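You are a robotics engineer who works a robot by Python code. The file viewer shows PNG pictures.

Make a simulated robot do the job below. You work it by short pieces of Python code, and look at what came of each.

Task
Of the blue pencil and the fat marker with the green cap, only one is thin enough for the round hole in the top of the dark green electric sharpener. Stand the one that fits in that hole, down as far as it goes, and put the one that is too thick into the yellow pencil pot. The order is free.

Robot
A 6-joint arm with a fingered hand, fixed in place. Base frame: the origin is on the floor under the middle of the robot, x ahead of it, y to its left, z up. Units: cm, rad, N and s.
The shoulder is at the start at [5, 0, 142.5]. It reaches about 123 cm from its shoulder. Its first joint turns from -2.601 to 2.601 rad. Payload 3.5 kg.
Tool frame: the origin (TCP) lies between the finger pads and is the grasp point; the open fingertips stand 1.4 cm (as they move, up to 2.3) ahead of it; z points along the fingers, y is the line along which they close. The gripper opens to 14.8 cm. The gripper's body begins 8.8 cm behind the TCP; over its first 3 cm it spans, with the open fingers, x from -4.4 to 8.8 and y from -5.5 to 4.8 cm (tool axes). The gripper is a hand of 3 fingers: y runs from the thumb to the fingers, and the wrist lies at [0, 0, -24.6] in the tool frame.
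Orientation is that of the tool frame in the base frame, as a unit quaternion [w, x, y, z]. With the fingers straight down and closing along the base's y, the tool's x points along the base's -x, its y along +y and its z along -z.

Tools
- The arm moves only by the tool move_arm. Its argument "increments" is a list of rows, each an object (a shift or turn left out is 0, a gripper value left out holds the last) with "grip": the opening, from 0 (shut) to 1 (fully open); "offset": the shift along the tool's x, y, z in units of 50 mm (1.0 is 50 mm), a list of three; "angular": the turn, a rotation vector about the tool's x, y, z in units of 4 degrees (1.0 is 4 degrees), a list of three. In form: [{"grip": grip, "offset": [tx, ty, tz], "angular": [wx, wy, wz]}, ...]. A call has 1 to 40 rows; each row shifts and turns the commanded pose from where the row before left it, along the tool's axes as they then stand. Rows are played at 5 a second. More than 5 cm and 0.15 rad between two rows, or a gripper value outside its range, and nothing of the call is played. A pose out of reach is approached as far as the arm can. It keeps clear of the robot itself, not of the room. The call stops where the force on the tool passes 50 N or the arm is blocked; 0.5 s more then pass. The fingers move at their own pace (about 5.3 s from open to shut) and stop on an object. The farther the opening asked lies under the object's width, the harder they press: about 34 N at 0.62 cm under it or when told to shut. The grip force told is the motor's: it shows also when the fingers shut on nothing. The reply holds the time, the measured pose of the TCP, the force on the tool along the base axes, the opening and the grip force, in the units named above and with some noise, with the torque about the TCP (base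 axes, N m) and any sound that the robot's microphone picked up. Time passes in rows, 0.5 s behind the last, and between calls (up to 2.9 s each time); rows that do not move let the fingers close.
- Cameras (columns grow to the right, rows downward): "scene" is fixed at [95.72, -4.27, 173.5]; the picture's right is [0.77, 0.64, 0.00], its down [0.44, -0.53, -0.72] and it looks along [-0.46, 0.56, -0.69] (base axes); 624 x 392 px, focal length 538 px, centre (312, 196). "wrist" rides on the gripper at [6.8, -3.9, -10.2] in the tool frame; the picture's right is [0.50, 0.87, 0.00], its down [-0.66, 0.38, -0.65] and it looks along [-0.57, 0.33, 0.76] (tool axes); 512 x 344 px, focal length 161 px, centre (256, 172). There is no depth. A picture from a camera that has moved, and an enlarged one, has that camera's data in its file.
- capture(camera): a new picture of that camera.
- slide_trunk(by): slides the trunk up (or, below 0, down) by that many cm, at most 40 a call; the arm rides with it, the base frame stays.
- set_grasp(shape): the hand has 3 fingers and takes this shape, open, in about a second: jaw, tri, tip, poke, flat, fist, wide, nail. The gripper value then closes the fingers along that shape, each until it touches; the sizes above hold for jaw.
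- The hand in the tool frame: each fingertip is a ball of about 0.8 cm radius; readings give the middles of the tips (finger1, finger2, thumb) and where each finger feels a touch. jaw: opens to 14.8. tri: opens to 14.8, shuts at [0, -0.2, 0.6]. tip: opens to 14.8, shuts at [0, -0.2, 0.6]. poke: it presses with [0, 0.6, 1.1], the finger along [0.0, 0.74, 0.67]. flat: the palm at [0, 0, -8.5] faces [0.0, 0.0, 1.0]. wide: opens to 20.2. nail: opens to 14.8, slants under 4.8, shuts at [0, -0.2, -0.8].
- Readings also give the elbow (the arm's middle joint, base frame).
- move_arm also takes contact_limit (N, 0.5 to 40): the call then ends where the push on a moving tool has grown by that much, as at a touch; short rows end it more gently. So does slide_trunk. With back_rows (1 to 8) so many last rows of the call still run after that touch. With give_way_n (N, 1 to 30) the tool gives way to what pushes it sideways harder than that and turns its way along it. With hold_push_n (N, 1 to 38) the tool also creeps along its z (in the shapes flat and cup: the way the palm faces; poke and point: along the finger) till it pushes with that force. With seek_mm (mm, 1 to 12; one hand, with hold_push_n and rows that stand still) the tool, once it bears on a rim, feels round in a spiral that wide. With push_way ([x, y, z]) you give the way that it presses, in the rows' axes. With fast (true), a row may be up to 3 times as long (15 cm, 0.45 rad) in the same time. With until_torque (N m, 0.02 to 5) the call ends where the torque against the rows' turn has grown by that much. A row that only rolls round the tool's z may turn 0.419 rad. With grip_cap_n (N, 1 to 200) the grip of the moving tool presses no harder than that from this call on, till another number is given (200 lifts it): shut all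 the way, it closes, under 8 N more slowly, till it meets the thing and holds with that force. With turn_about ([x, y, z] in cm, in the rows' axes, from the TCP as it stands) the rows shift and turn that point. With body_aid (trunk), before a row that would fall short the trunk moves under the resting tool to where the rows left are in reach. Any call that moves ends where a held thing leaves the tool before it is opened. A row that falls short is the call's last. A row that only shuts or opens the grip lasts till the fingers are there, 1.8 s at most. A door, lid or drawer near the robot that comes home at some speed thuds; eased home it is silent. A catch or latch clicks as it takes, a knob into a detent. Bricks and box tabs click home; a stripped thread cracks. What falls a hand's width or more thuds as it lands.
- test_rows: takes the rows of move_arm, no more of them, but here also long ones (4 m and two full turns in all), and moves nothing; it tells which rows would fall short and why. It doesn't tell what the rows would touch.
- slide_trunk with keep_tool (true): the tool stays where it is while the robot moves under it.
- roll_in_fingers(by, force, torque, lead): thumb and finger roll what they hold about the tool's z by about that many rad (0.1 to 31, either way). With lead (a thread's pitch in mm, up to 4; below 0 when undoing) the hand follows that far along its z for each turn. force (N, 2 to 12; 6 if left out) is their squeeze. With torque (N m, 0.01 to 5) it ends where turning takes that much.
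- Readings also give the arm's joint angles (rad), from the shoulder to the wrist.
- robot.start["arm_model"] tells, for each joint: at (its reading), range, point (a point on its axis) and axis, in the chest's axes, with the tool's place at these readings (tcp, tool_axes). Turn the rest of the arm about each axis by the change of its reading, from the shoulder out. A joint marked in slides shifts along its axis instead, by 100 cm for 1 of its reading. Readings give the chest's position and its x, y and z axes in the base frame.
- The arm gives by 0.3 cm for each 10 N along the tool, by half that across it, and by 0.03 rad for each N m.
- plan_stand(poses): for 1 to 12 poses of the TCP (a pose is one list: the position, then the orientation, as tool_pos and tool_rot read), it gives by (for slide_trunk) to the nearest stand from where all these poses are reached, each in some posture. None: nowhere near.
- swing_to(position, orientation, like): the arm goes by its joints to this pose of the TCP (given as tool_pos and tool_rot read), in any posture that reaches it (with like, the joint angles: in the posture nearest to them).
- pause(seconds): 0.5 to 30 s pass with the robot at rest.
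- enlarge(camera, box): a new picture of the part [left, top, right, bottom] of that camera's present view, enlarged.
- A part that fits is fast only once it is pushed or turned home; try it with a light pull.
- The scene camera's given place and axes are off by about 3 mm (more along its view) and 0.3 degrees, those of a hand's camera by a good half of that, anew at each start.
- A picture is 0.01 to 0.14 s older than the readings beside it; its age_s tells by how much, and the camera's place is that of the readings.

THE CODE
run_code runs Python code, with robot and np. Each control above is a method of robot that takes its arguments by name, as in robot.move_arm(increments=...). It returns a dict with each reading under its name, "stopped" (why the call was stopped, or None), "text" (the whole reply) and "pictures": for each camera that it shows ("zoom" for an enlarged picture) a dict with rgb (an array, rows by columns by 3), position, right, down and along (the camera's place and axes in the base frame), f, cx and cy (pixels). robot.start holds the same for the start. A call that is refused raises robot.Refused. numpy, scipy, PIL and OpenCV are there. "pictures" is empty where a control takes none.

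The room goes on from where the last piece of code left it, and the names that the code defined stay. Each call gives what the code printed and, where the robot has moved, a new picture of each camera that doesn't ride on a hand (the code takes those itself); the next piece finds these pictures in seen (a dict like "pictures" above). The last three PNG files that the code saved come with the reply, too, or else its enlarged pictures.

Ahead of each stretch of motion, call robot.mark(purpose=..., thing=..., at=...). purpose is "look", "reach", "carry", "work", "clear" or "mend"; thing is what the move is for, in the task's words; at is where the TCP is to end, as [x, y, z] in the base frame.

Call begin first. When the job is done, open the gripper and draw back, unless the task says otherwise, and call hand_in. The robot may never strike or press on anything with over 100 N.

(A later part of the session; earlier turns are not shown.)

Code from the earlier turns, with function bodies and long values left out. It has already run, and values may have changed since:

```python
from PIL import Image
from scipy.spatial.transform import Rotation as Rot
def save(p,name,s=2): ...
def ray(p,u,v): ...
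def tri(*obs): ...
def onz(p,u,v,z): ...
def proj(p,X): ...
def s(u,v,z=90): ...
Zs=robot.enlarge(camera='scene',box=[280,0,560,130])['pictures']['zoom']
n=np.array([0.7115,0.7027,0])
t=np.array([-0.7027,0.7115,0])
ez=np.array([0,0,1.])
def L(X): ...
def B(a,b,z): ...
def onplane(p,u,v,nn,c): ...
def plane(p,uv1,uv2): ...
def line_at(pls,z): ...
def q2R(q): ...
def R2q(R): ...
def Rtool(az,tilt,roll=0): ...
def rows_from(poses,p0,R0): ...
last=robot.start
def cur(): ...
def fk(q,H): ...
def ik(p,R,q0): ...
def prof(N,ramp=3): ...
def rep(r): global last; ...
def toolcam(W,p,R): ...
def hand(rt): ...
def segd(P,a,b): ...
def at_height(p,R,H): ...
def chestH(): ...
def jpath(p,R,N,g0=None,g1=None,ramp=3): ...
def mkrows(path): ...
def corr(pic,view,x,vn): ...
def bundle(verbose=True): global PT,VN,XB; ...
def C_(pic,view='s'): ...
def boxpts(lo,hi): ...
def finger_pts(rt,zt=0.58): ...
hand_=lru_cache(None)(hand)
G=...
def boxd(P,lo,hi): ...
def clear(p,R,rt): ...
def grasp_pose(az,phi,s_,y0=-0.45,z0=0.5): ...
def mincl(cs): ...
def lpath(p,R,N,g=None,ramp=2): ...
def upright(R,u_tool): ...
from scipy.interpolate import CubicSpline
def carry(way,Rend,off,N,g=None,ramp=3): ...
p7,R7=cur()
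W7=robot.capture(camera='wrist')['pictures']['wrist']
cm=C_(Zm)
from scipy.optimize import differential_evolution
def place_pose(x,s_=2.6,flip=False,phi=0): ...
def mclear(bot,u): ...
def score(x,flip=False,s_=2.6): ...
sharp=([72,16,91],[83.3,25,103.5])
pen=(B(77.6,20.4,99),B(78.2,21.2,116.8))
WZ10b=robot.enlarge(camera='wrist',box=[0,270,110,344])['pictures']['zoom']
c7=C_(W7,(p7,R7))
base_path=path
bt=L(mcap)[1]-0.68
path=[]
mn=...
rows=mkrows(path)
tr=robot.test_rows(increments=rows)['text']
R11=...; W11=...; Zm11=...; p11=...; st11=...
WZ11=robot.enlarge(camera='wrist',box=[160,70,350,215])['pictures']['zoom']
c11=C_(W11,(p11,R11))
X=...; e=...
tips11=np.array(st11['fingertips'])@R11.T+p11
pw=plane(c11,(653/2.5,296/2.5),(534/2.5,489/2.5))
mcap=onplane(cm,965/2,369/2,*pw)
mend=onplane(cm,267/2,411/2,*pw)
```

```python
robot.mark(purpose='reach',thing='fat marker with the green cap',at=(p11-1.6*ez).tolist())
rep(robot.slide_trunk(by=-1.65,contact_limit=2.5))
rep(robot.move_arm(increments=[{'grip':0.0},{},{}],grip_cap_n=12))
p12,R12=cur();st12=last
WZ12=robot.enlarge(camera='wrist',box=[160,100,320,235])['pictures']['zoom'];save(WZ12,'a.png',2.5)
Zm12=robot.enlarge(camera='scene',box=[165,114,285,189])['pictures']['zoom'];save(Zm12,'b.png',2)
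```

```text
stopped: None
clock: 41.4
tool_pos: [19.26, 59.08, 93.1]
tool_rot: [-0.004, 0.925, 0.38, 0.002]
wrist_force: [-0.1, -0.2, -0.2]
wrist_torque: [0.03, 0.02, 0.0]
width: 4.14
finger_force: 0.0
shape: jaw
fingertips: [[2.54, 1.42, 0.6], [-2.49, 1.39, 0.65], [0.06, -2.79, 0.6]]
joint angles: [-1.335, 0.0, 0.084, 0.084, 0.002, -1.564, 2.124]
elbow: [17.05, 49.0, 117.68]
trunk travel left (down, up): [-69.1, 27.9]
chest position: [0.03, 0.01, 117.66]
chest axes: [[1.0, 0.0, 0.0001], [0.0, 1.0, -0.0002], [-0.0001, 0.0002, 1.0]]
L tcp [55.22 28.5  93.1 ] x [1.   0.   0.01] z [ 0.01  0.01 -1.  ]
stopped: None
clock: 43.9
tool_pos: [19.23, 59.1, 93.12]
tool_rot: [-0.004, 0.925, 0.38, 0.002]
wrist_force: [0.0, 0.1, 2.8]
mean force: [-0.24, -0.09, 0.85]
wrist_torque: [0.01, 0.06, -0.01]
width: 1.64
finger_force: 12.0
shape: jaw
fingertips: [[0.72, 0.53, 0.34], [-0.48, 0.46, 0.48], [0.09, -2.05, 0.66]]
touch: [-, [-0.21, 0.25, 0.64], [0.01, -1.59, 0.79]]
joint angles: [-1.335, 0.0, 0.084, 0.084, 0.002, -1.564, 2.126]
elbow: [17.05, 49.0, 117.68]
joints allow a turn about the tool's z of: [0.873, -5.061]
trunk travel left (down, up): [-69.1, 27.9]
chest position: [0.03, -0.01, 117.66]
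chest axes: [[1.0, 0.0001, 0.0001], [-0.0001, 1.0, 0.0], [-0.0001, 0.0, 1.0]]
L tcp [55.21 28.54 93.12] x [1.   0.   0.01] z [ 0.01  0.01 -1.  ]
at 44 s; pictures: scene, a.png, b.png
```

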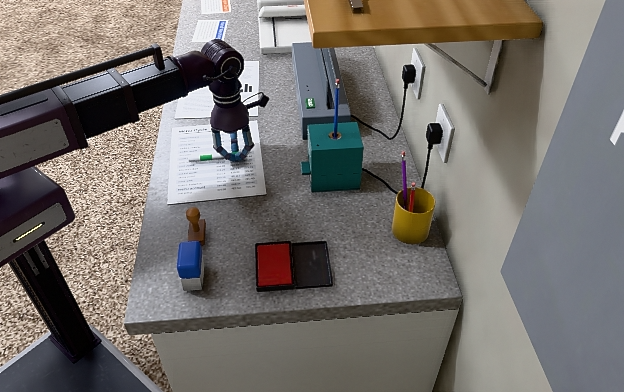

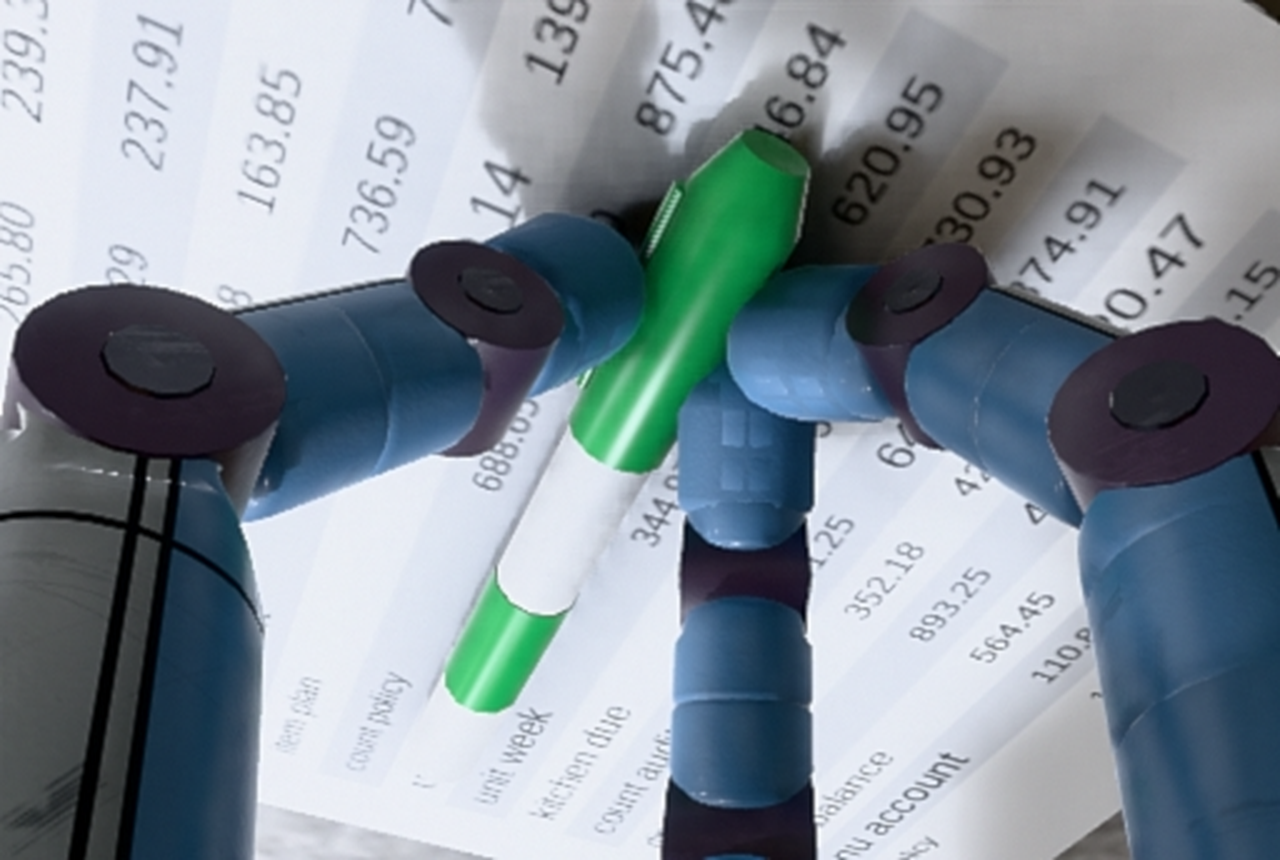

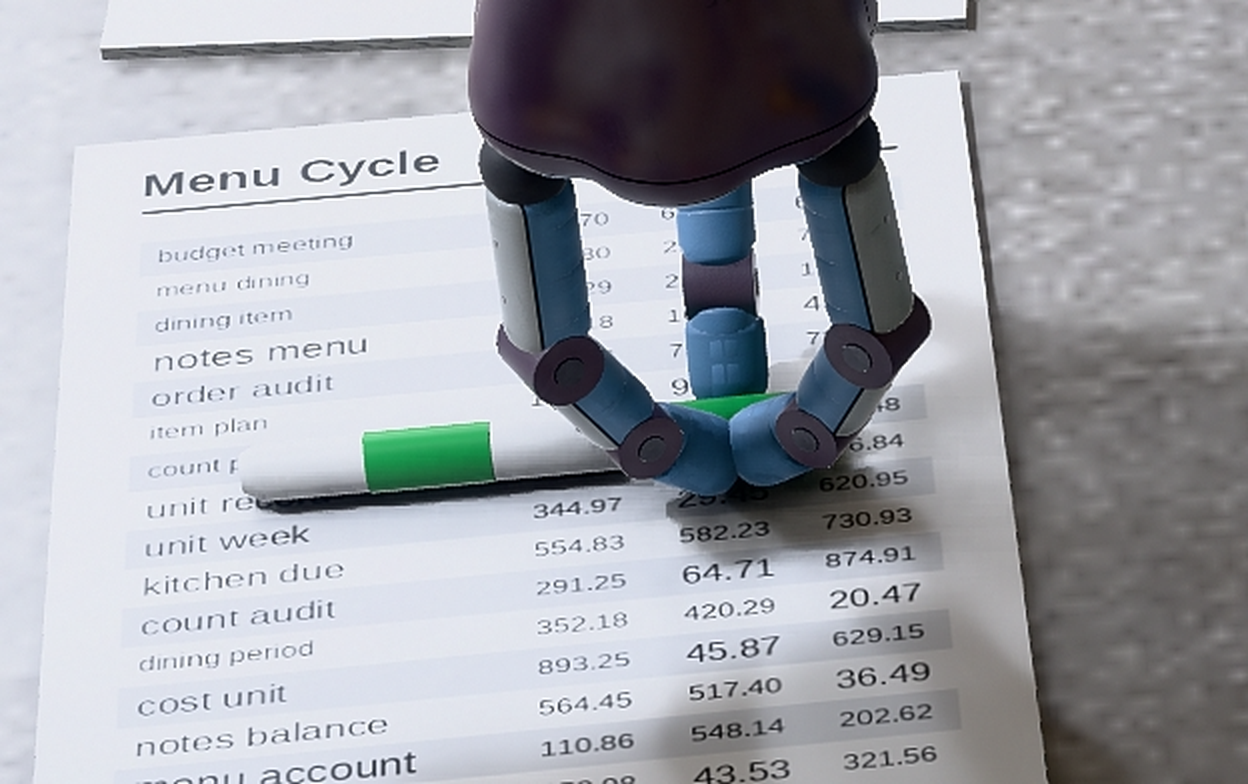

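```python
robot.mark(purpose='carry',thing='fat marker with the green cap',at=B(92.8,0.5,104).tolist())
rep(robot.slide_trunk(by=2.5))
p13,R13=cur();st13=last
WZ13=robot.enlarge(camera='wrist',box=[160,100,320,235])['pictures']['zoom'];save(WZ13,'a.png',2.5)
Zm13=robot.enlarge(camera='scene',box=[165,114,285,189])['pictures']['zoom'];save(Zm13,'b.png',2)
```

```text
stopped: the held thing left the tool; the commanded pose is now the measured one
clock: 45.2
tool_pos: [19.29, 59.05, 95.41]
tool_rot: [-0.004, 0.925, 0.38, 0.002]
wrist_force: [-0.8, -0.7, 0.1]
wrist_torque: [-0.02, -0.03, -0.01]
width: 0.36
finger_force: 0.0
shape: jaw
fingertips: [[0.79, 0.39, 0.63], [-0.56, 0.23, 0.74], [0.01, -1.29, 0.58]]
joint angles: [-1.333, 0.0, 0.084, 0.084, 0.002, -1.564, 2.124]
elbow: [16.96, 49.0, 119.77]
trunk travel left (down, up): [-71.5, 25.5]
chest position: [0.08, 0.13, 119.83]
chest axes: [[1.0, 0.0, 0.0001], [0.0, 1.0, -0.0002], [-0.0001, 0.0002, 1.0]]
stopped: the held thing left the tool; the commanded pose is now the measured one
L tcp [55.22 28.46 95.41] x [1.   0.   0.01] z [ 0.01  0.01 -1.  ]
at 45 s; pictures: scene, a.png, b.png
```

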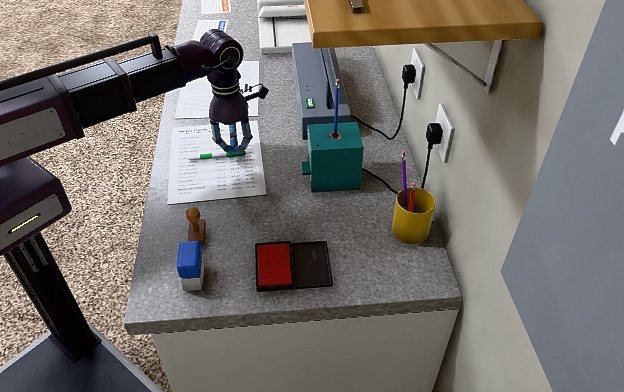

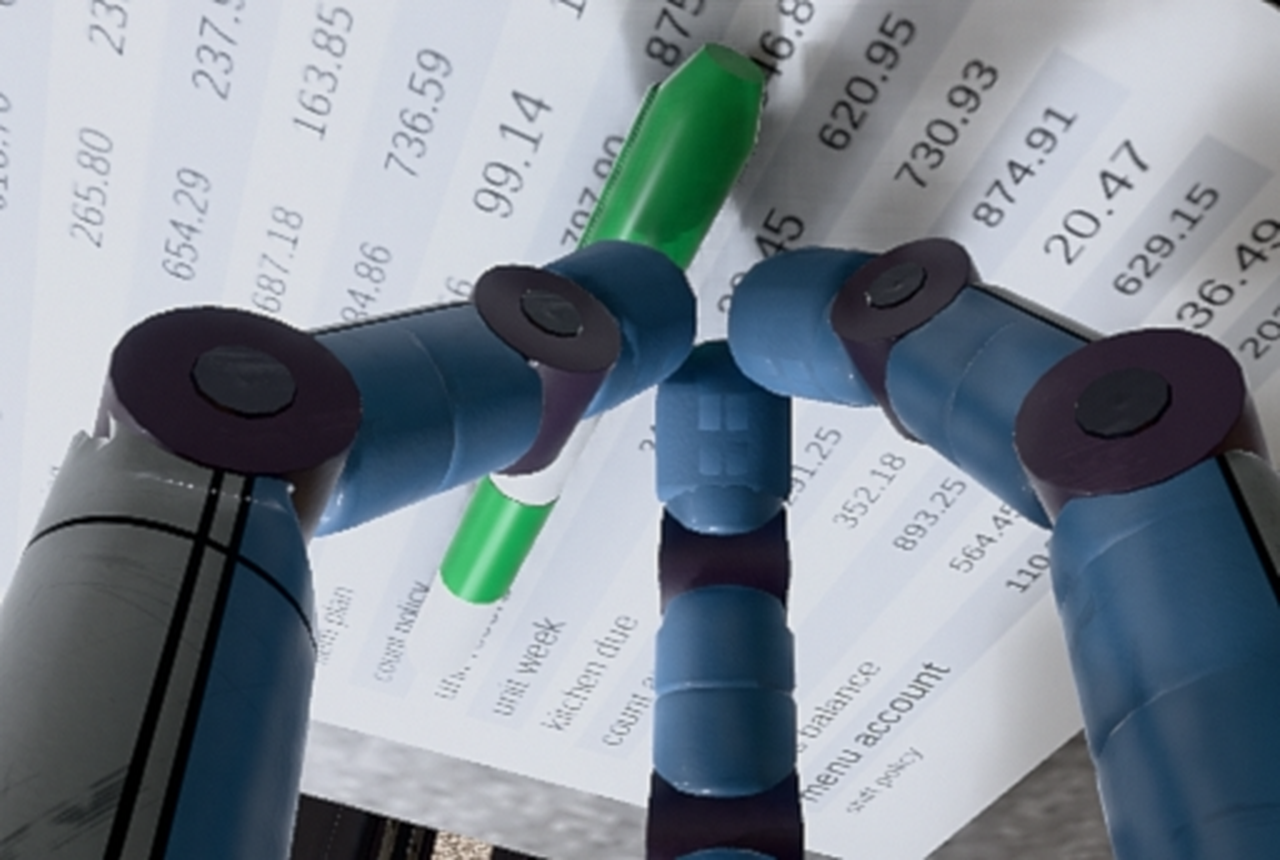

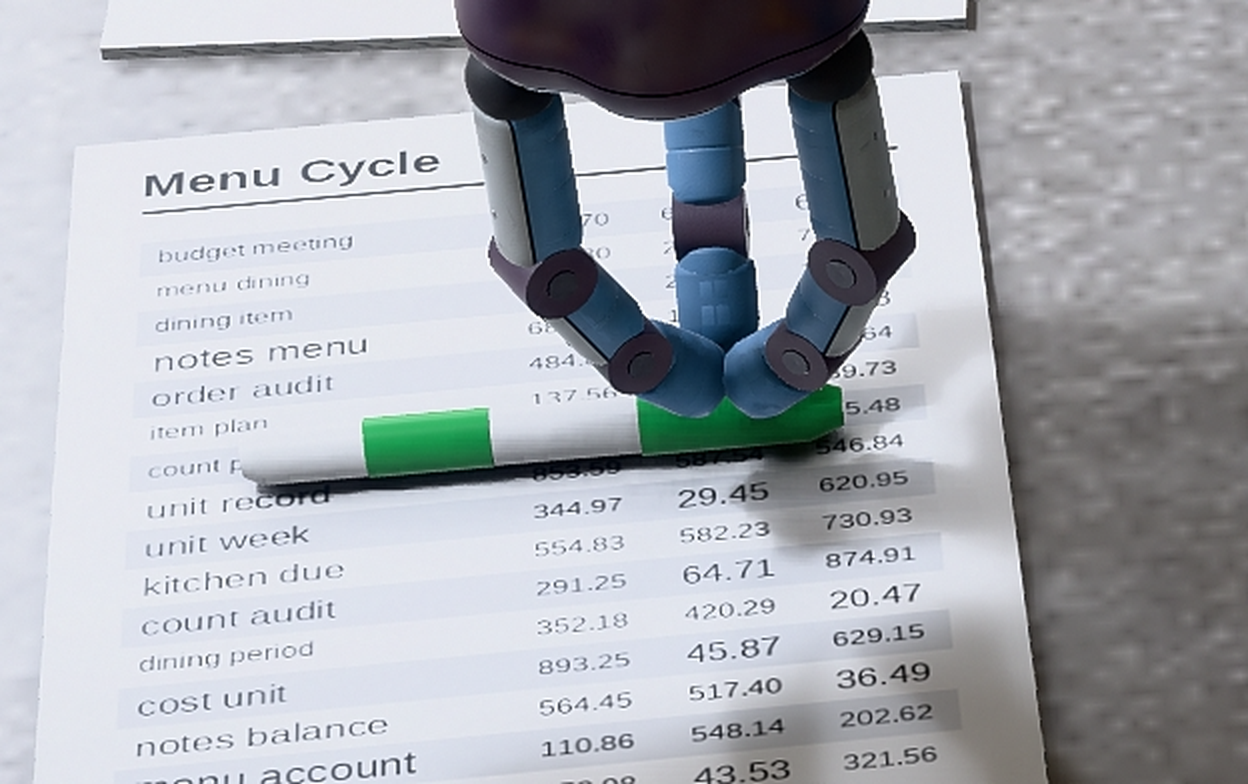

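```python
cz=C_(Zm13)
mcap=onz(cz,843/2,406/2,92.3);mend=onz(cz,241/2,453/2,92.3);print(L(mcap),L(mend),proj(C_(WZ13,(p13,R13)),mcap)*2.5)
um=(mcap-mend)/np.linalg.norm(mcap-mend);azm=np.degrees(np.arctan2(um@t,um@n));print(azm)
Rm=Rtool(azm,90);pm=mcap-2.7*um+0.76*Rm[:,1]
robot.mark(purpose='mend',thing='fat marker with the green cap',at=[pm[0],pm[1],92.65])
rep(robot.move_arm(increments=mkrows(lpath(pm,Rm,5,0.26))+[{'grip':0.26}]))
rep(robot.slide_trunk(by=92.6-cur()[0][2],contact_limit=3.5))
WZ14=robot.enlarge(camera='wrist',box=[160,100,320,235])['pictures']['zoom'];save(WZ14,'a.png',2.5)
Zm14=robot.enlarge(camera='scene',box=[165,114,285,189])['pictures']['zoom'];save(Zm14,'b.png',2)
```

```text
[57.86 30.06 92.3 ] [44.24 29.65 92.3 ] [728.66  66.37]
1.7278458330206707
max step 0.19 0.008
stopped: None
clock: 46.9
tool_pos: [18.58, 59.66, 95.36]
tool_rot: [0.002, 0.92, 0.393, -0.002]
wrist_force: [-0.8, 0.2, 0.7]
wrist_torque: [0.01, -0.02, 0.01]
width: 3.87
finger_force: 0.0
shape: jaw
fingertips: [[2.2, 1.23, 0.56], [-2.46, 1.29, 0.54], [0.05, -2.73, 0.63]]
joint angles: [-1.346, 0.0, 0.087, 0.087, 0.0, -1.578, 2.108]
elbow: [16.44, 49.97, 120.17]
joints allow a turn about the tool's z of: [0.873, -5.061]
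trunk travel left (down, up): [-71.5, 25.5]
chest position: [0.0, 0.12, 119.95]
chest axes: [[1.0, 0.0, 0.0001], [0.0, 1.0, -0.0001], [-0.0001, 0.0001, 1.0]]
L tcp [55.14 29.39 95.36] x [ 1.    0.03 -0.01] z [-0.01 -0.   -1.  ]
stopped: the force on the tool changed by as much as was asked; the commanded pose is now the measured one
clock: 49.4
tool_pos: [18.56, 59.81, 92.86]
tool_rot: [0.001, 0.92, 0.392, -0.002]
wrist_force: [-0.3, -0.2, 5.5]
wrist_torque: [0.01, 0.04, 0.0]
width: 3.94
finger_force: 0.0
shape: jaw
fingertips: [[2.37, 1.37, 0.53], [-2.46, 1.29, 0.54], [0.05, -2.73, 0.63]]
touch: [[2.23, 1.17, 1.51], [-2.22, 1.39, 1.48], [0.12, -2.89, 1.59]]
joint angles: [-1.346, 0.0, 0.087, 0.087, 0.002, -1.574, 2.11]
elbow: [16.23, 49.94, 117.17]
trunk travel left (down, up): [-69.0, 28.0]
chest position: [-0.01, -0.07, 117.43]
chest axes: [[1.0, 0.0, 0.0002], [0.0, 1.0, 0.0002], [-0.0002, -0.0002, 1.0]]
stopped: the force on the tool changed by as much as was asked; the commanded pose is now the measured one
L tcp [55.23 29.51 92.86] x [ 1.    0.03 -0.  ] z [-0. -0. -1.]
at 49 s; pictures: scene, a.png, b.png
```

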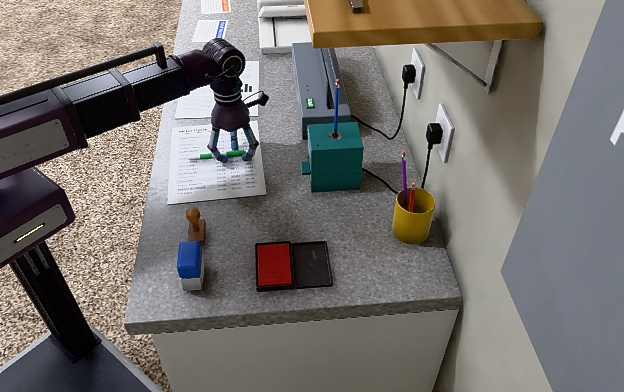

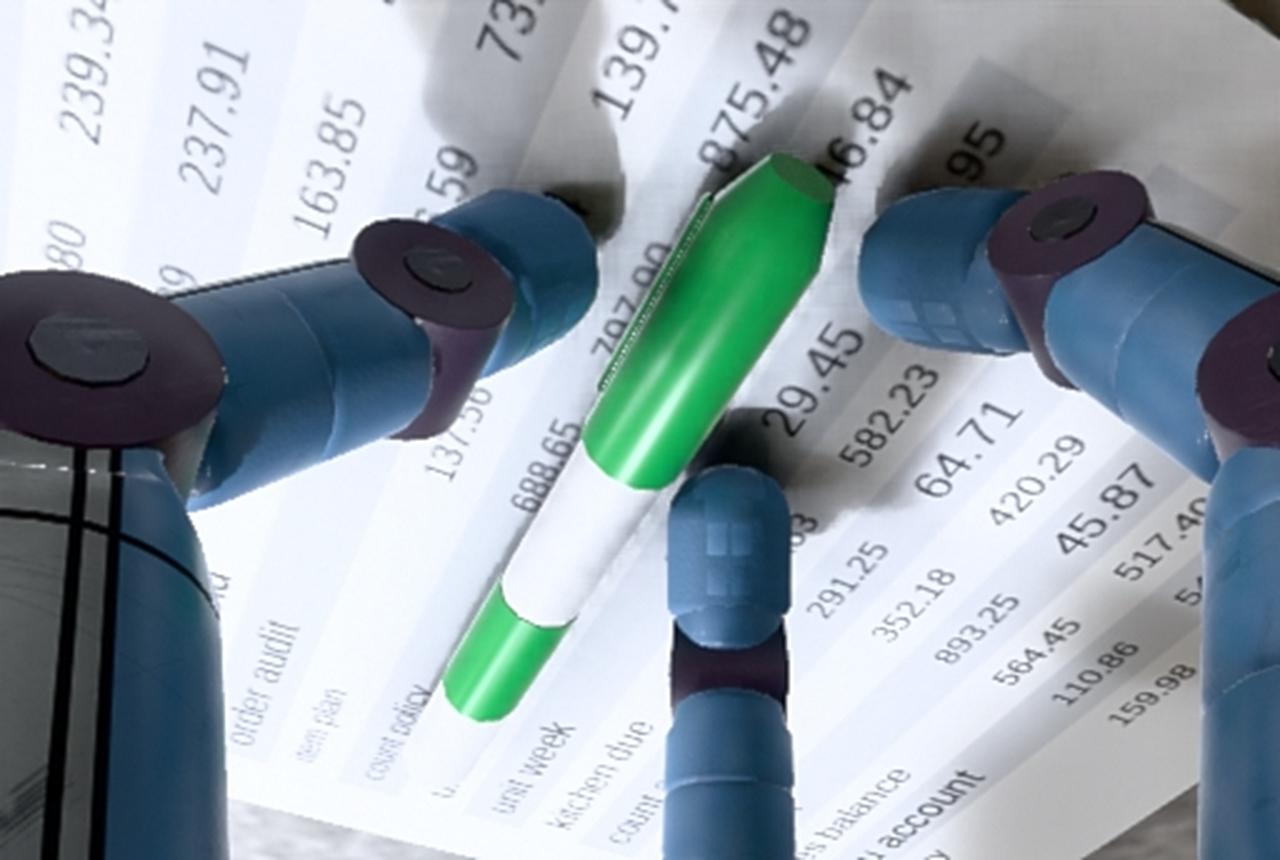

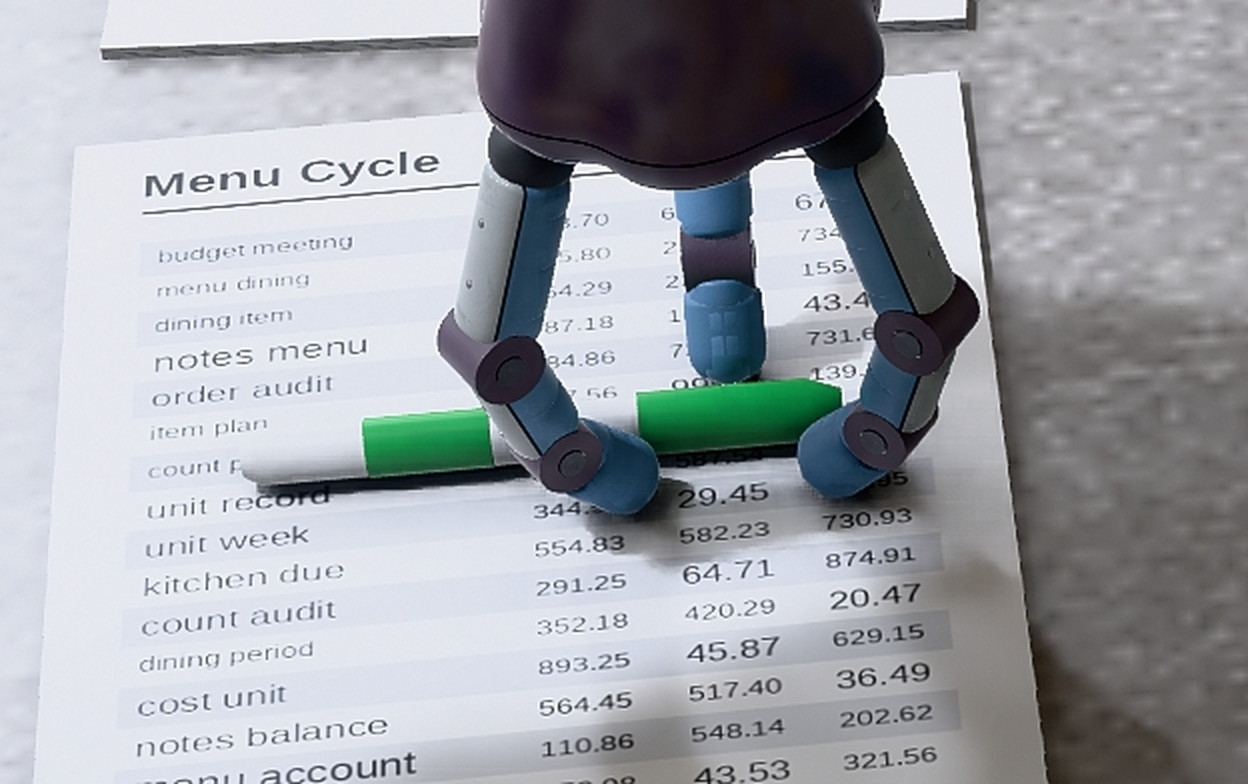

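```python
rep(robot.move_arm(increments=[{'grip':0.0},{},{},{}],grip_cap_n=7))
p15,R15=cur()
WZ15=robot.enlarge(camera='wrist',box=[160,100,320,235])['pictures']['zoom'];save(WZ15,'a.png',2.5)
Zm15=robot.enlarge(camera='scene',box=[165,114,285,189])['pictures']['zoom'];save(Zm15,'b.png',2)
```

```text
stopped: None
clock: 51.7
tool_pos: [18.52, 59.83, 92.85]
tool_rot: [0.001, 0.92, 0.392, -0.002]
wrist_force: [-1.0, -0.1, 1.8]
mean force: [-1.76, 0.8, 10.22]
wrist_torque: [0.04, 0.02, -0.02]
width: 1.94
finger_force: 7.4
shape: jaw
fingertips: [[0.78, 0.76, 0.26], [-0.78, 0.67, 0.39], [0.05, -1.84, 0.66]]
touch: [[0.79, 0.14, 0.53], [-0.76, 0.07, 0.55], [0.05, -1.63, 0.9]]
joint angles: [-1.346, 0.0, 0.087, 0.087, 0.002, -1.576, 2.108]
elbow: [16.51, 50.16, 117.6]
joints allow a turn about the tool's z of: [0.873, -5.061]
trunk travel left (down, up): [-69.0, 28.0]
chest position: [-0.01, -0.05, 117.44]
chest axes: [[1.0, -0.0001, 0.0002], [0.0001, 1.0, 0.0], [-0.0002, 0.0, 1.0]]
L tcp [55.22 29.56 92.85] x [ 1.    0.03 -0.  ] z [-0. -0. -1.]
at 52 s; pictures: scene, a.png, b.png
```

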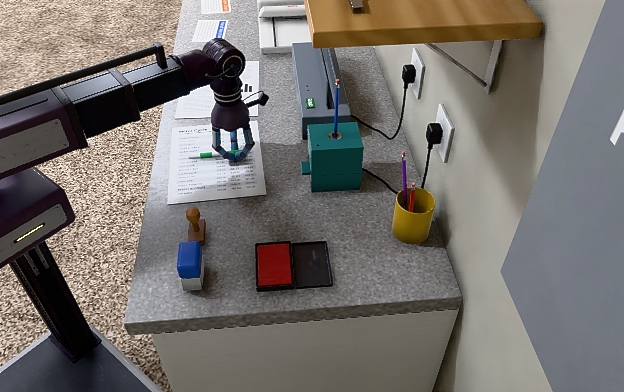

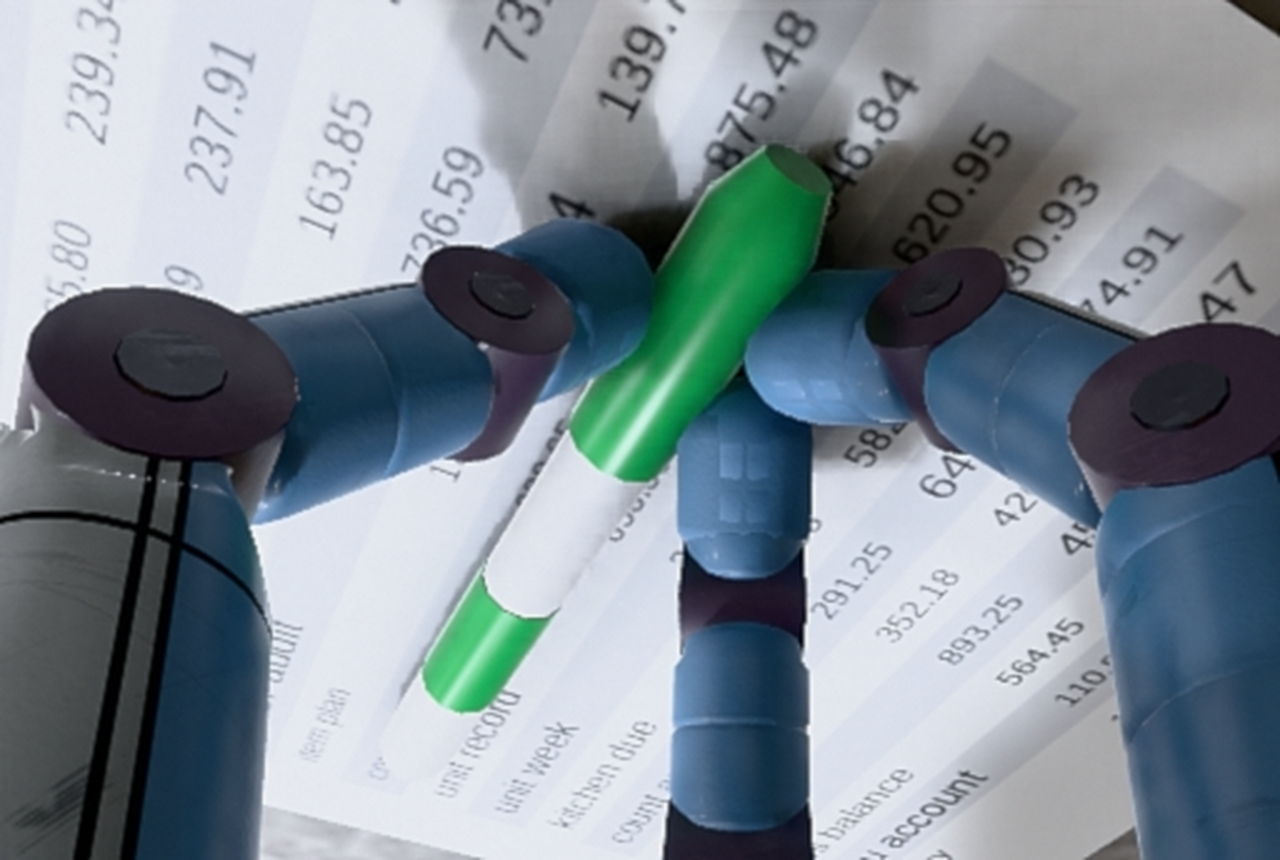

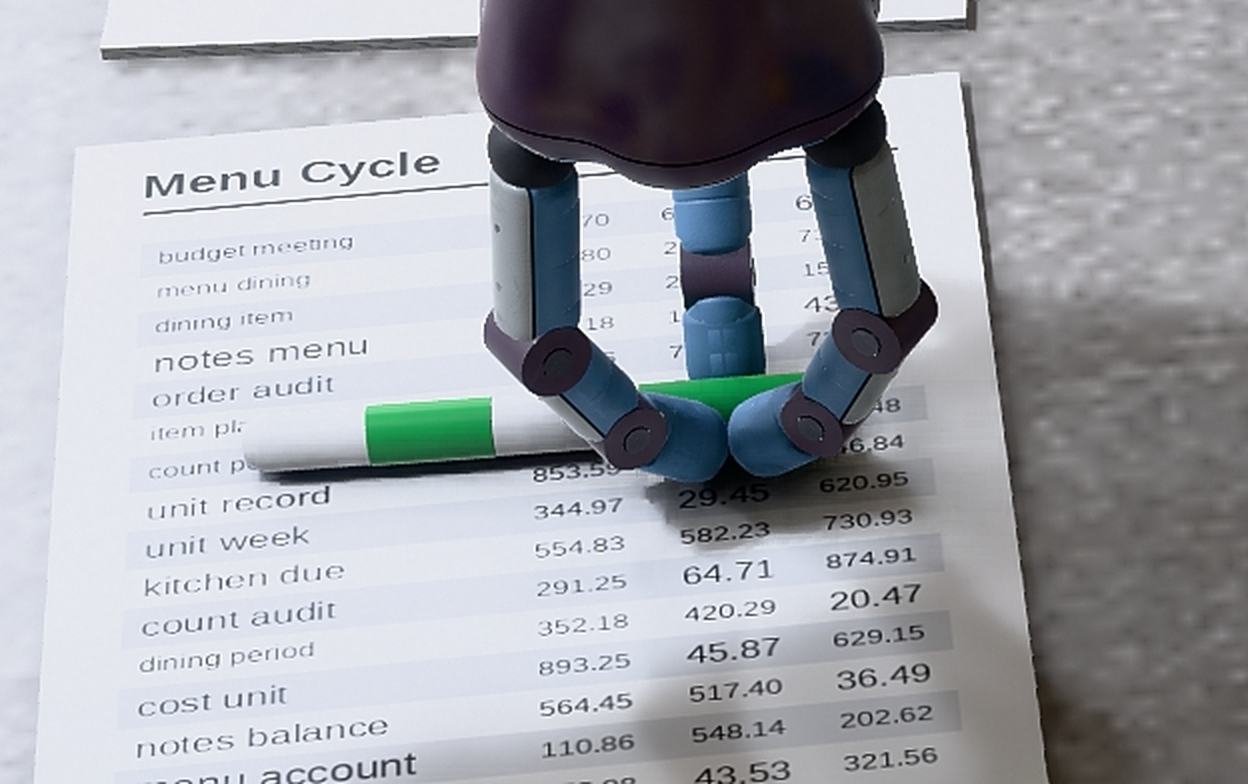

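```python
rep(robot.slide_trunk(by=-0.3,contact_limit=14))
WZ16=robot.enlarge(camera='wrist',box=[160,100,320,235])['pictures']['zoom'];save(WZ16,'a.png',2.5)
Zm16=robot.enlarge(camera='scene',box=[165,114,285,189])['pictures']['zoom'];save(Zm16,'b.png',2)
```

```text
stopped: the force on the tool changed by as much as was asked; the commanded pose is now the measured one
clock: 52.8
tool_pos: [18.56, 59.64, 92.73]
tool_rot: [-0.005, 0.92, 0.393, -0.004]
wrist_force: [-0.8, -0.2, 7.7]
wrist_torque: [0.12, 0.09, 0.02]
width: 1.99
finger_force: 6.7
shape: jaw
fingertips: [[0.78, 0.76, 0.26], [-0.65, 0.7, 0.23], [0.02, -1.81, 0.52]]
touch: [[0.66, 0.26, 0.51], [-0.63, 0.19, 0.48], [0.04, -1.6, 1.02]]
joint angles: [-1.342, 0.0, 0.086, 0.086, 0.012, -1.567, 2.107]
elbow: [16.39, 49.78, 117.27]
trunk travel left (down, up): [-68.8, 28.2]
chest position: [-0.02, -0.1, 117.35]
chest axes: [[1.0, 0.0001, 0.0003], [-0.0001, 1.0, 0.0004], [-0.0003, -0.0004, 1.0]]
stopped: the force on the tool changed by as much as was asked; the commanded pose is now the measured one
L tcp [55.11 29.39 92.73] x [ 1.    0.03 -0.  ] z [-0.    0.01 -1.  ]
at 53 s; pictures: scene, a.png, b.png
```

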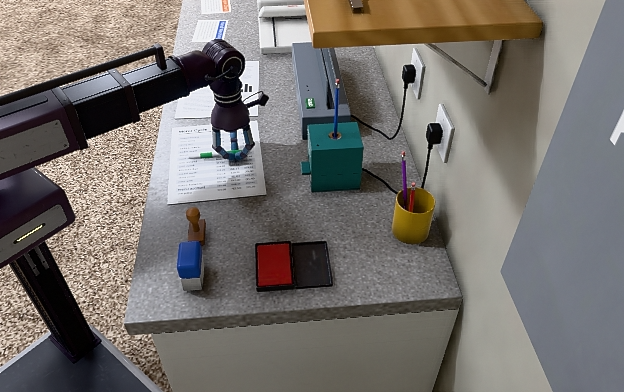

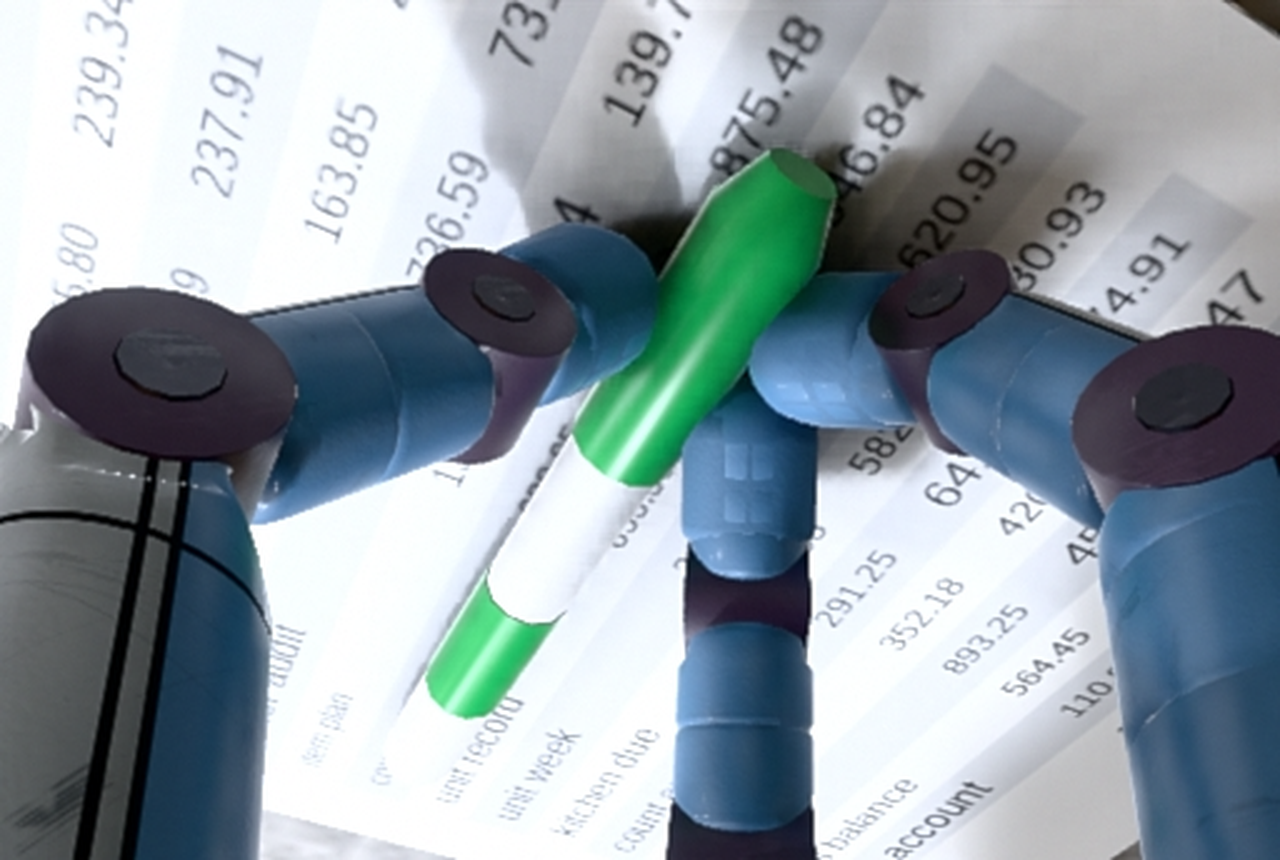

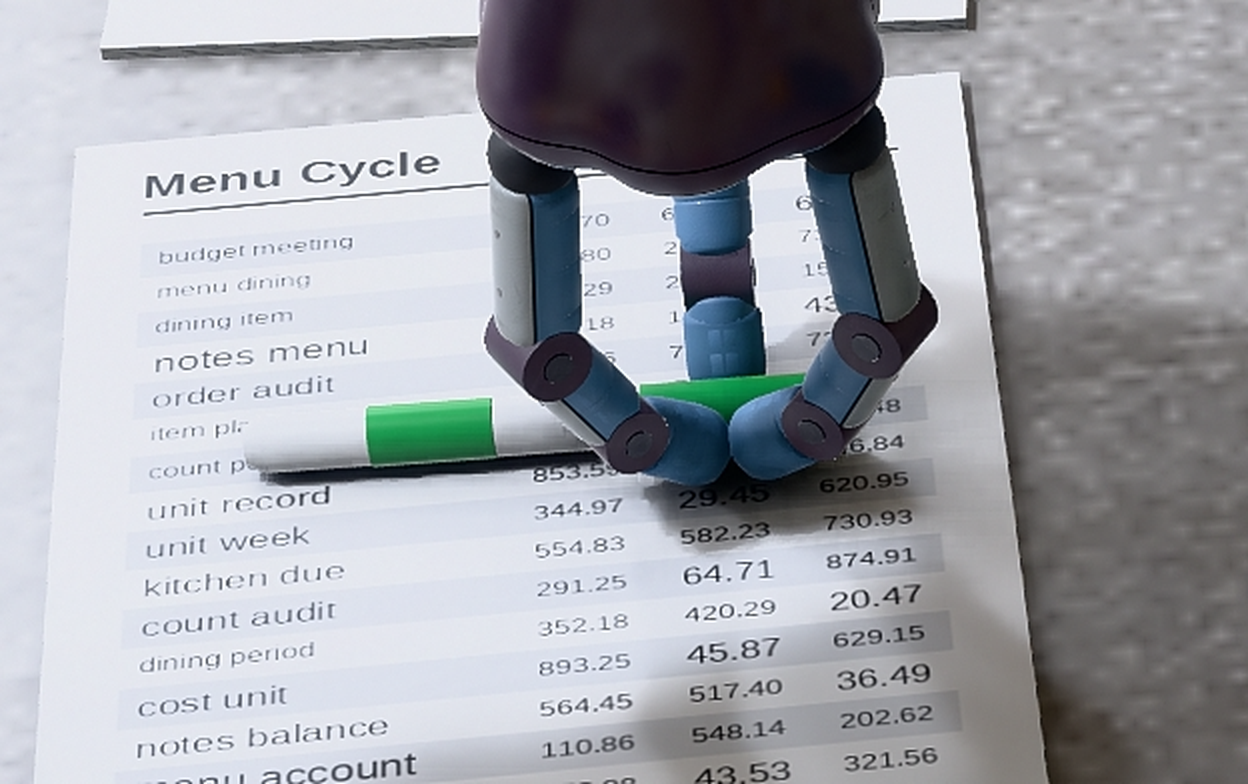

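```python
robot.mark(purpose='carry',thing='fat marker with the green cap',at=B(92.8,0.5,104).tolist())
rep(robot.slide_trunk(by=2.5,contact_limit=30))
p17,R17=cur();st17=last
WZ17=robot.enlarge(camera='wrist',box=[160,100,320,235])['pictures']['zoom'];save(WZ17,'a.png',2.5)
Zm17=robot.enlarge(camera='scene',box=[165,114,285,189])['pictures']['zoom'];save(Zm17,'b.png',2)
```

```text
stopped: None
clock: 55.0
tool_pos: [18.58, 59.72, 95.25]
tool_rot: [-0.002, 0.92, 0.393, -0.001]
wrist_force: [0.0, 0.4, 0.4]
wrist_torque: [0.0, -0.02, -0.01]
width: 1.95
finger_force: 7.0
shape: jaw
fingertips: [[0.78, 0.76, 0.26], [-0.65, 0.7, 0.23], [0.02, -1.81, 0.52]]
touch: [[0.69, 0.2, 0.45], [-0.77, 0.22, 0.51], [-0.03, -1.28, 0.54]]
joint angles: [-1.344, 0.0, 0.086, 0.086, 0.005, -1.571, 2.108]
elbow: [16.56, 50.04, 119.93]
trunk travel left (down, up): [-71.3, 25.7]
chest position: [-0.04, 0.0, 119.78]
chest axes: [[1.0, 0.0, 0.0001], [0.0, 1.0, -0.0001], [-0.0001, 0.0001, 1.0]]
L tcp [55.18 29.43 95.25] x [ 1.    0.03 -0.  ] z [-0.  0. -1.]
at 55 s; pictures: scene, a.png, b.png
```

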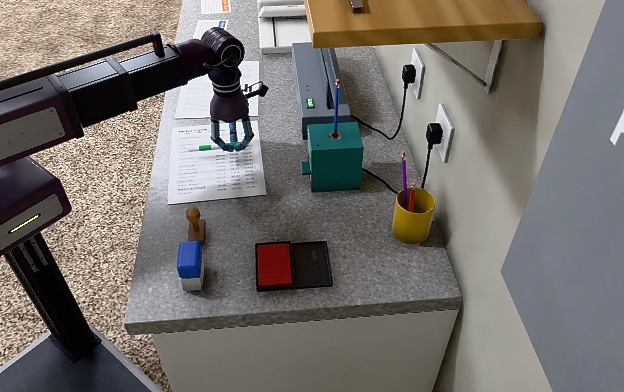

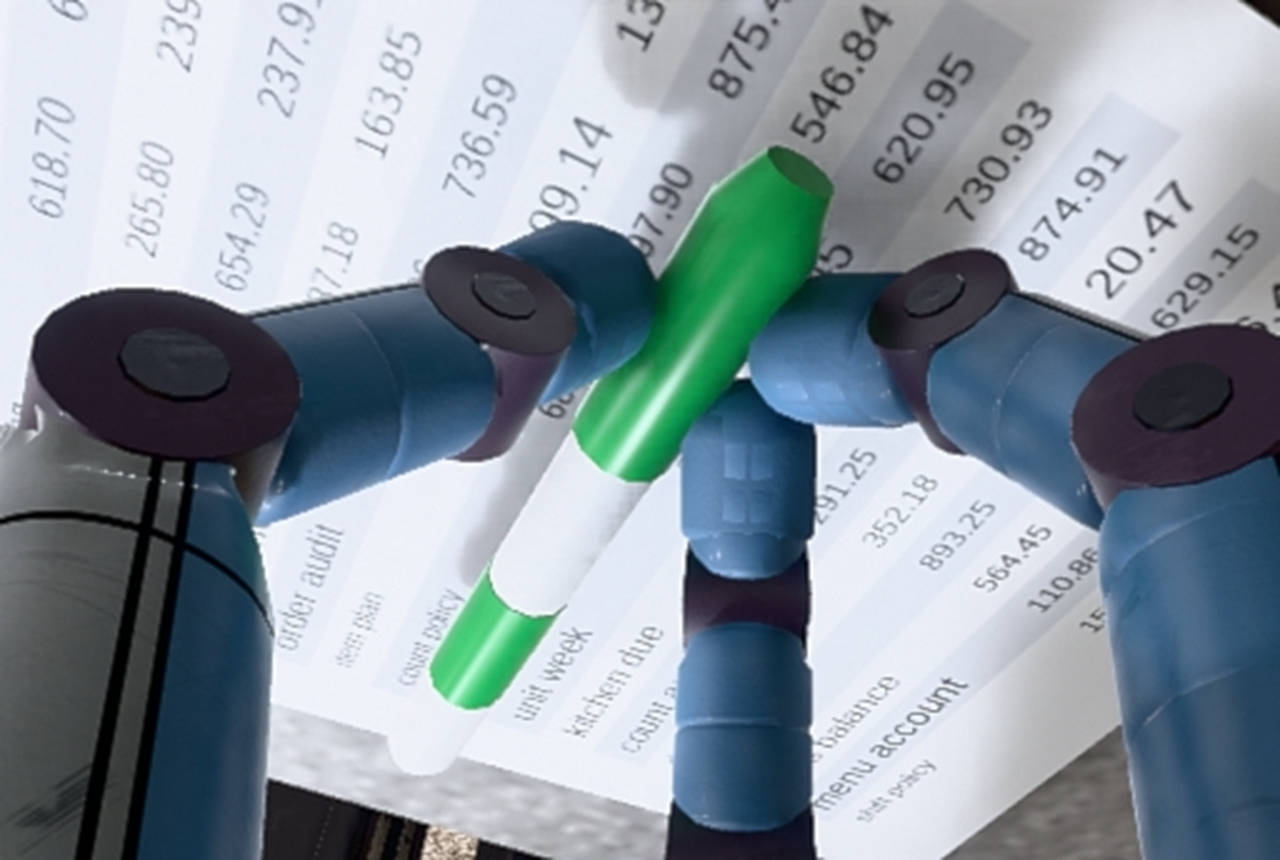

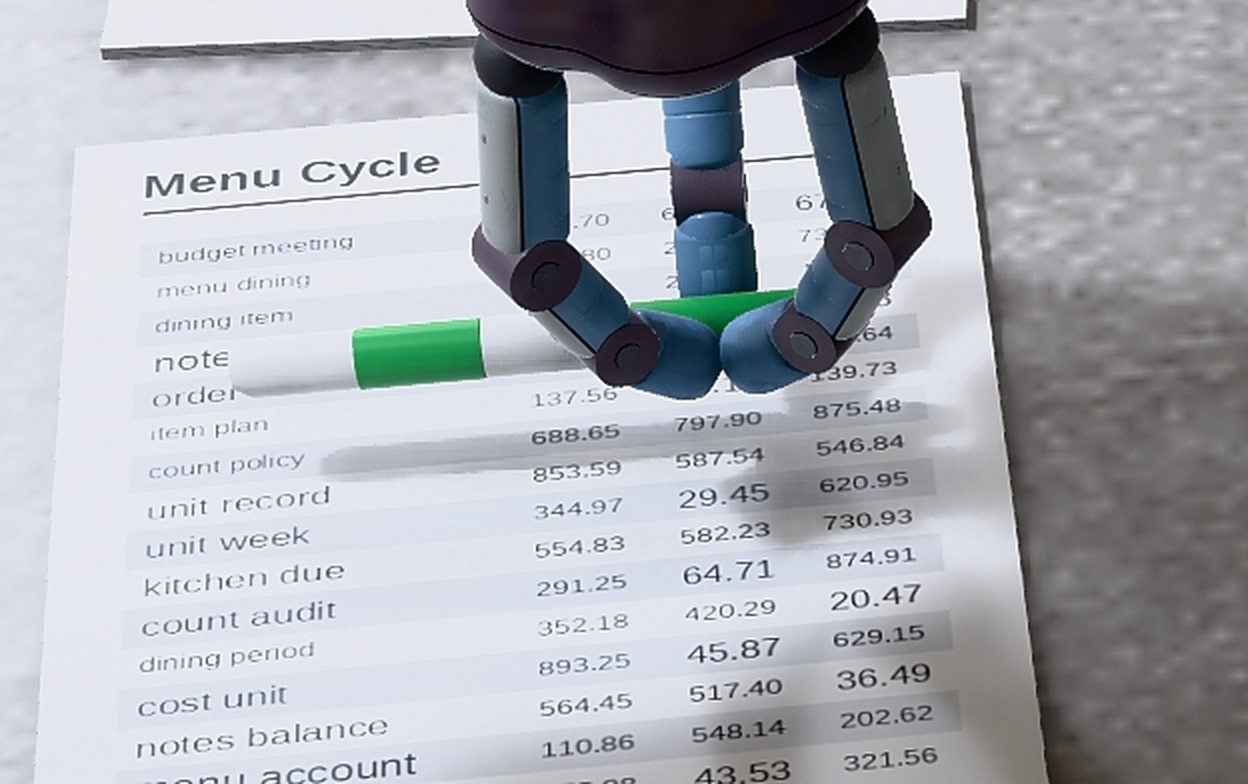

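```python
cw=C_(WZ17,(p17,R17));cz=C_(Zm17)
pw=plane(cw,(801/2.5,172/2.5),(421/2.5,745/2.5))
tail=onplane(cz,229/2,369/2,*pw);mid=onplane(cz,482/2,347.5/2,*pw)
ps=plane(cz,(229/2,369/2),(720/2,328/2));capend=onplane(cw,801/2.5,172/2.5,*ps)
print((tail-p17)@R17,(mid-p17)@R17,(capend-p17)@R17)
tail_t=(tail-p17)@R17;cap_t=(capend-p17)@R17;um_t=(cap_t-tail_t)/np.linalg.norm(cap_t-tail_t);print(um_t,np.linalg.norm(cap_t-tail_t))
cZs=C_(Zs);br=onplane(cZs,466,210,n,97.65);bb=L(br)[1]
d1=onplane(cZs,458,187,t,bb+0.7);d2=onplane(cZs,330,98,t,bb+0.7);d2=d1+(d2-d1)*1.7;print(L(br),L(d1),L(d2))
print('bracket by both cameras',L(tri((cZs,466,210),(c7,1124/2.5,323/2.5))[0]))
def mpose(ba,bb,h,az,la=3,lb=0):
    u=B(np.tan(np.radians(la)),np.tan(np.radians(lb)),1);u/=np.linalg.norm(u)
    R=Rtool(az,0);v=R@um_t;ax=np.cross(v,u);R=Rot.from_rotvec(ax/np.linalg.norm(ax)*np.arccos(v@u)).as_matrix()@R
    bot=B(ba,bb,91.4+h);return bot-R@tail_t,R,bot,u
def sc2(y,h):
    p,R,bot,u=mpose(y[0],y[1],h,y[2],y[3],y[4])
    c=min(min(clear(p+dz*ez,R,rt).values()) for dz in (0,1,2,3,4,5,6,7,8,9,10,11) for rt in(1.1,1.8,2.5))
    return min(c,min(mclear(bot+dz*ez,u) for dz in(0,2,4,6,8,12,16)))
for h in (0.5,1.2,2):
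    r=differential_evolution(lambda y:-sc2(y,h),[(90,94.5),(-0.5,4),(10,60),(-8,10),(-10,10)],maxiter=35,popsize=10,seed=1,polish=False);print(h,r.x,-r.fun)
```

```text
[-10.82  -0.63   0.61] [-5.19 -0.64  0.55] [ 2.84 -0.65  0.49]
[ 1.   -0.   -0.01] 13.661072475504975
[ 97.65  -3.72 128.18] [ 97.01  -3.02 129.59] [ 80.25  -3.02 141.6 ]
bracket by both cameras [ 97.66  -3.66 128.08]
0.5 [92.95  0.49 26.52  0.8  -0.1 ] 0.1626650216456241
1.2 [92.1   0.36 24.53  0.1  -0.09] 0.39905543289136625
2 [92.55  0.84 36.71 -2.73 -1.23] 0.7141031271349295
at 55 s; pictures: none, as the robot has not moved
```

```python
pf,Rf,botf,uf=mpose(92.65,0.9,1.8,33,0,0)
pen=(B(77.6,20.4,99),B(78.0,20.9,116.8))
obst={'sharp':sharp,'handle':([69.8,17,94],[72.2,24,97.5]),'stamp':([45,2,91],[50,9,99]),'pad':([57,-8,91],[73,4,93]),'paper':([38,15,90],[63,46,91.55])}
def sm(x): x=np.clip(x,0,1);return x*x*(3-2*x)
def mcarry(H,N=28):
    pc,Rc=cur()
    P=np.array([pc,B(59.5,17,0),B(70,5,0),B(83,-1,0),pf]);P[:,2]=0
    d=np.r_[0,np.cumsum(np.linalg.norm(np.diff(P,axis=0),axis=1))];sp=CubicSpline(d/d[-1],P,bc_type='natural')
    E0=Rot.from_matrix(Rtool(1.7,90).T@Rc).as_rotvec();E1=Rot.from_matrix(Rtool(33,0).T@Rf).as_rotvec();out=[]
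    for u in prof(N,4):
        u=min(u,1);R=Rtool(1.7+(33-1.7)*sm(u*1.1),90*(1-u)**1.25)@Rot.from_rotvec(E0*(1-u)+E1*u).as_matrix()
        out.append((at_height(sp(u),R,H),R,None))
    return out
def check(path):
    q=last['joint angles'];mn=9
    for p,R,g in path:
        Hh=np.vstack([hand_(1.5),[[*(tail_t+um_t*s_),0.75] for s_ in np.linspace(0.4,13.3,14)],[[7.3,-4.2,-10.8,2.2]]]);P=Hh[:,:3]@R.T+p;rr=Hh[:,3]
        o={k_:float((boxd(P,*v)-rr).min()) for k_,v in obst.items()}
        for k_,v in (('blue',pen),('red',G['red']),('purple',G['purple']),('bracket',(d1,d2))): o[k_]=float((segd(P,*v)-rr-0.5).min())
        q,_=ik(p,R,q);k_=min(o,key=o.get);mn=min(mn,o[k_]);print(L(p),q[[0,2,4,5,6]],k_,round(o[k_],1))
    return mn
print(check(mcarry(chestH()+2.5)))
```

```text
[55.32 28.91 97.75] [-1.34  0.08 -0.01 -1.55  2.1 ] paper 4.6
[55.6  27.88 97.79] [-1.33  0.08 -0.03 -1.52  2.09] paper 4.3
[56.03 26.32 97.92] [-1.32  0.07 -0.05 -1.47  2.08] paper 3.8
[56.63 24.27 98.2 ] [-1.3   0.06 -0.08 -1.4   2.05] paper 3.3
[57.29 22.24 98.63] [-1.27  0.05 -0.11 -1.33  2.01] paper 3.0
[58.02 20.25 99.18] [-1.24  0.04 -0.13 -1.25  1.97] paper 2.8
[58.85 18.32 99.86] [-1.21  0.03 -0.13 -1.17  1.92] paper 2.8
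[ 59.8   16.45 100.64] [-1.17  0.02 -0.13 -1.1   1.85] paper 2.9
[ 60.88  14.65 101.53] [-1.12  0.02 -0.11 -1.02  1.78] paper 3.3
[ 62.08  12.92 102.51] [-1.07  0.01 -0.06 -0.94  1.69] stamp 4.3
[ 63.39  11.26 103.57] [-1.02  0.01 -0.   -0.87  1.58] stamp 5.2
[ 64.81   9.67 104.71] [-0.97  0.01  0.08 -0.8   1.45] pad 5.2
[ 66.33   8.14 105.91] [-0.91  0.01  0.19 -0.75  1.31] pad 4.8
[ 67.94   6.68 107.16] [-0.86  0.01  0.33 -0.71  1.16] pad 5.0
[ 69.63   5.29 108.44] [-0.81  0.02  0.47 -0.69  0.99] pad 5.7
[ 71.39   3.96 109.76] [-0.76  0.02  0.62 -0.68  0.83] pad 6.7
[ 73.21   2.73 111.09] [-0.72  0.03  0.76 -0.68  0.69] pad 7.8
[ 75.09   1.61 112.44] [-0.68  0.04  0.89 -0.7   0.56] pad 8.9
[ 77.03   0.64 113.77] [-0.65  0.05  1.01 -0.71  0.44] pad 10.1
[ 79.01  -0.13 115.09] [-0.63  0.06  1.12 -0.73  0.35] red 9.5
[ 81.03  -0.7  116.39] [-0.61  0.07  1.21 -0.75  0.27] red 8.1
[ 83.08  -1.01 117.64] [-0.61  0.08  1.29 -0.76  0.21] red 6.0
[ 85.16  -1.05 118.83] [-0.61  0.09  1.36 -0.76  0.15] red 3.7
[ 87.27  -0.89 119.95] [-0.61  0.1   1.43 -0.75  0.11] red 1.6
[ 89.38  -0.56 120.96] [-0.62  0.11  1.49 -0.74  0.06] red 1.4
[ 90.98  -0.26 121.62] [-0.63  0.12  1.53 -0.73  0.03] red 2.6
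[ 92.04  -0.04 121.97] [-0.63  0.12  1.55 -0.72  0.02] red 3.7
[ 92.57   0.08 122.09] [-0.64  0.13  1.56 -0.72  0.01] red 4.2
1.3641990279750544
at 55 s; pictures: none, as the robot has not moved
```

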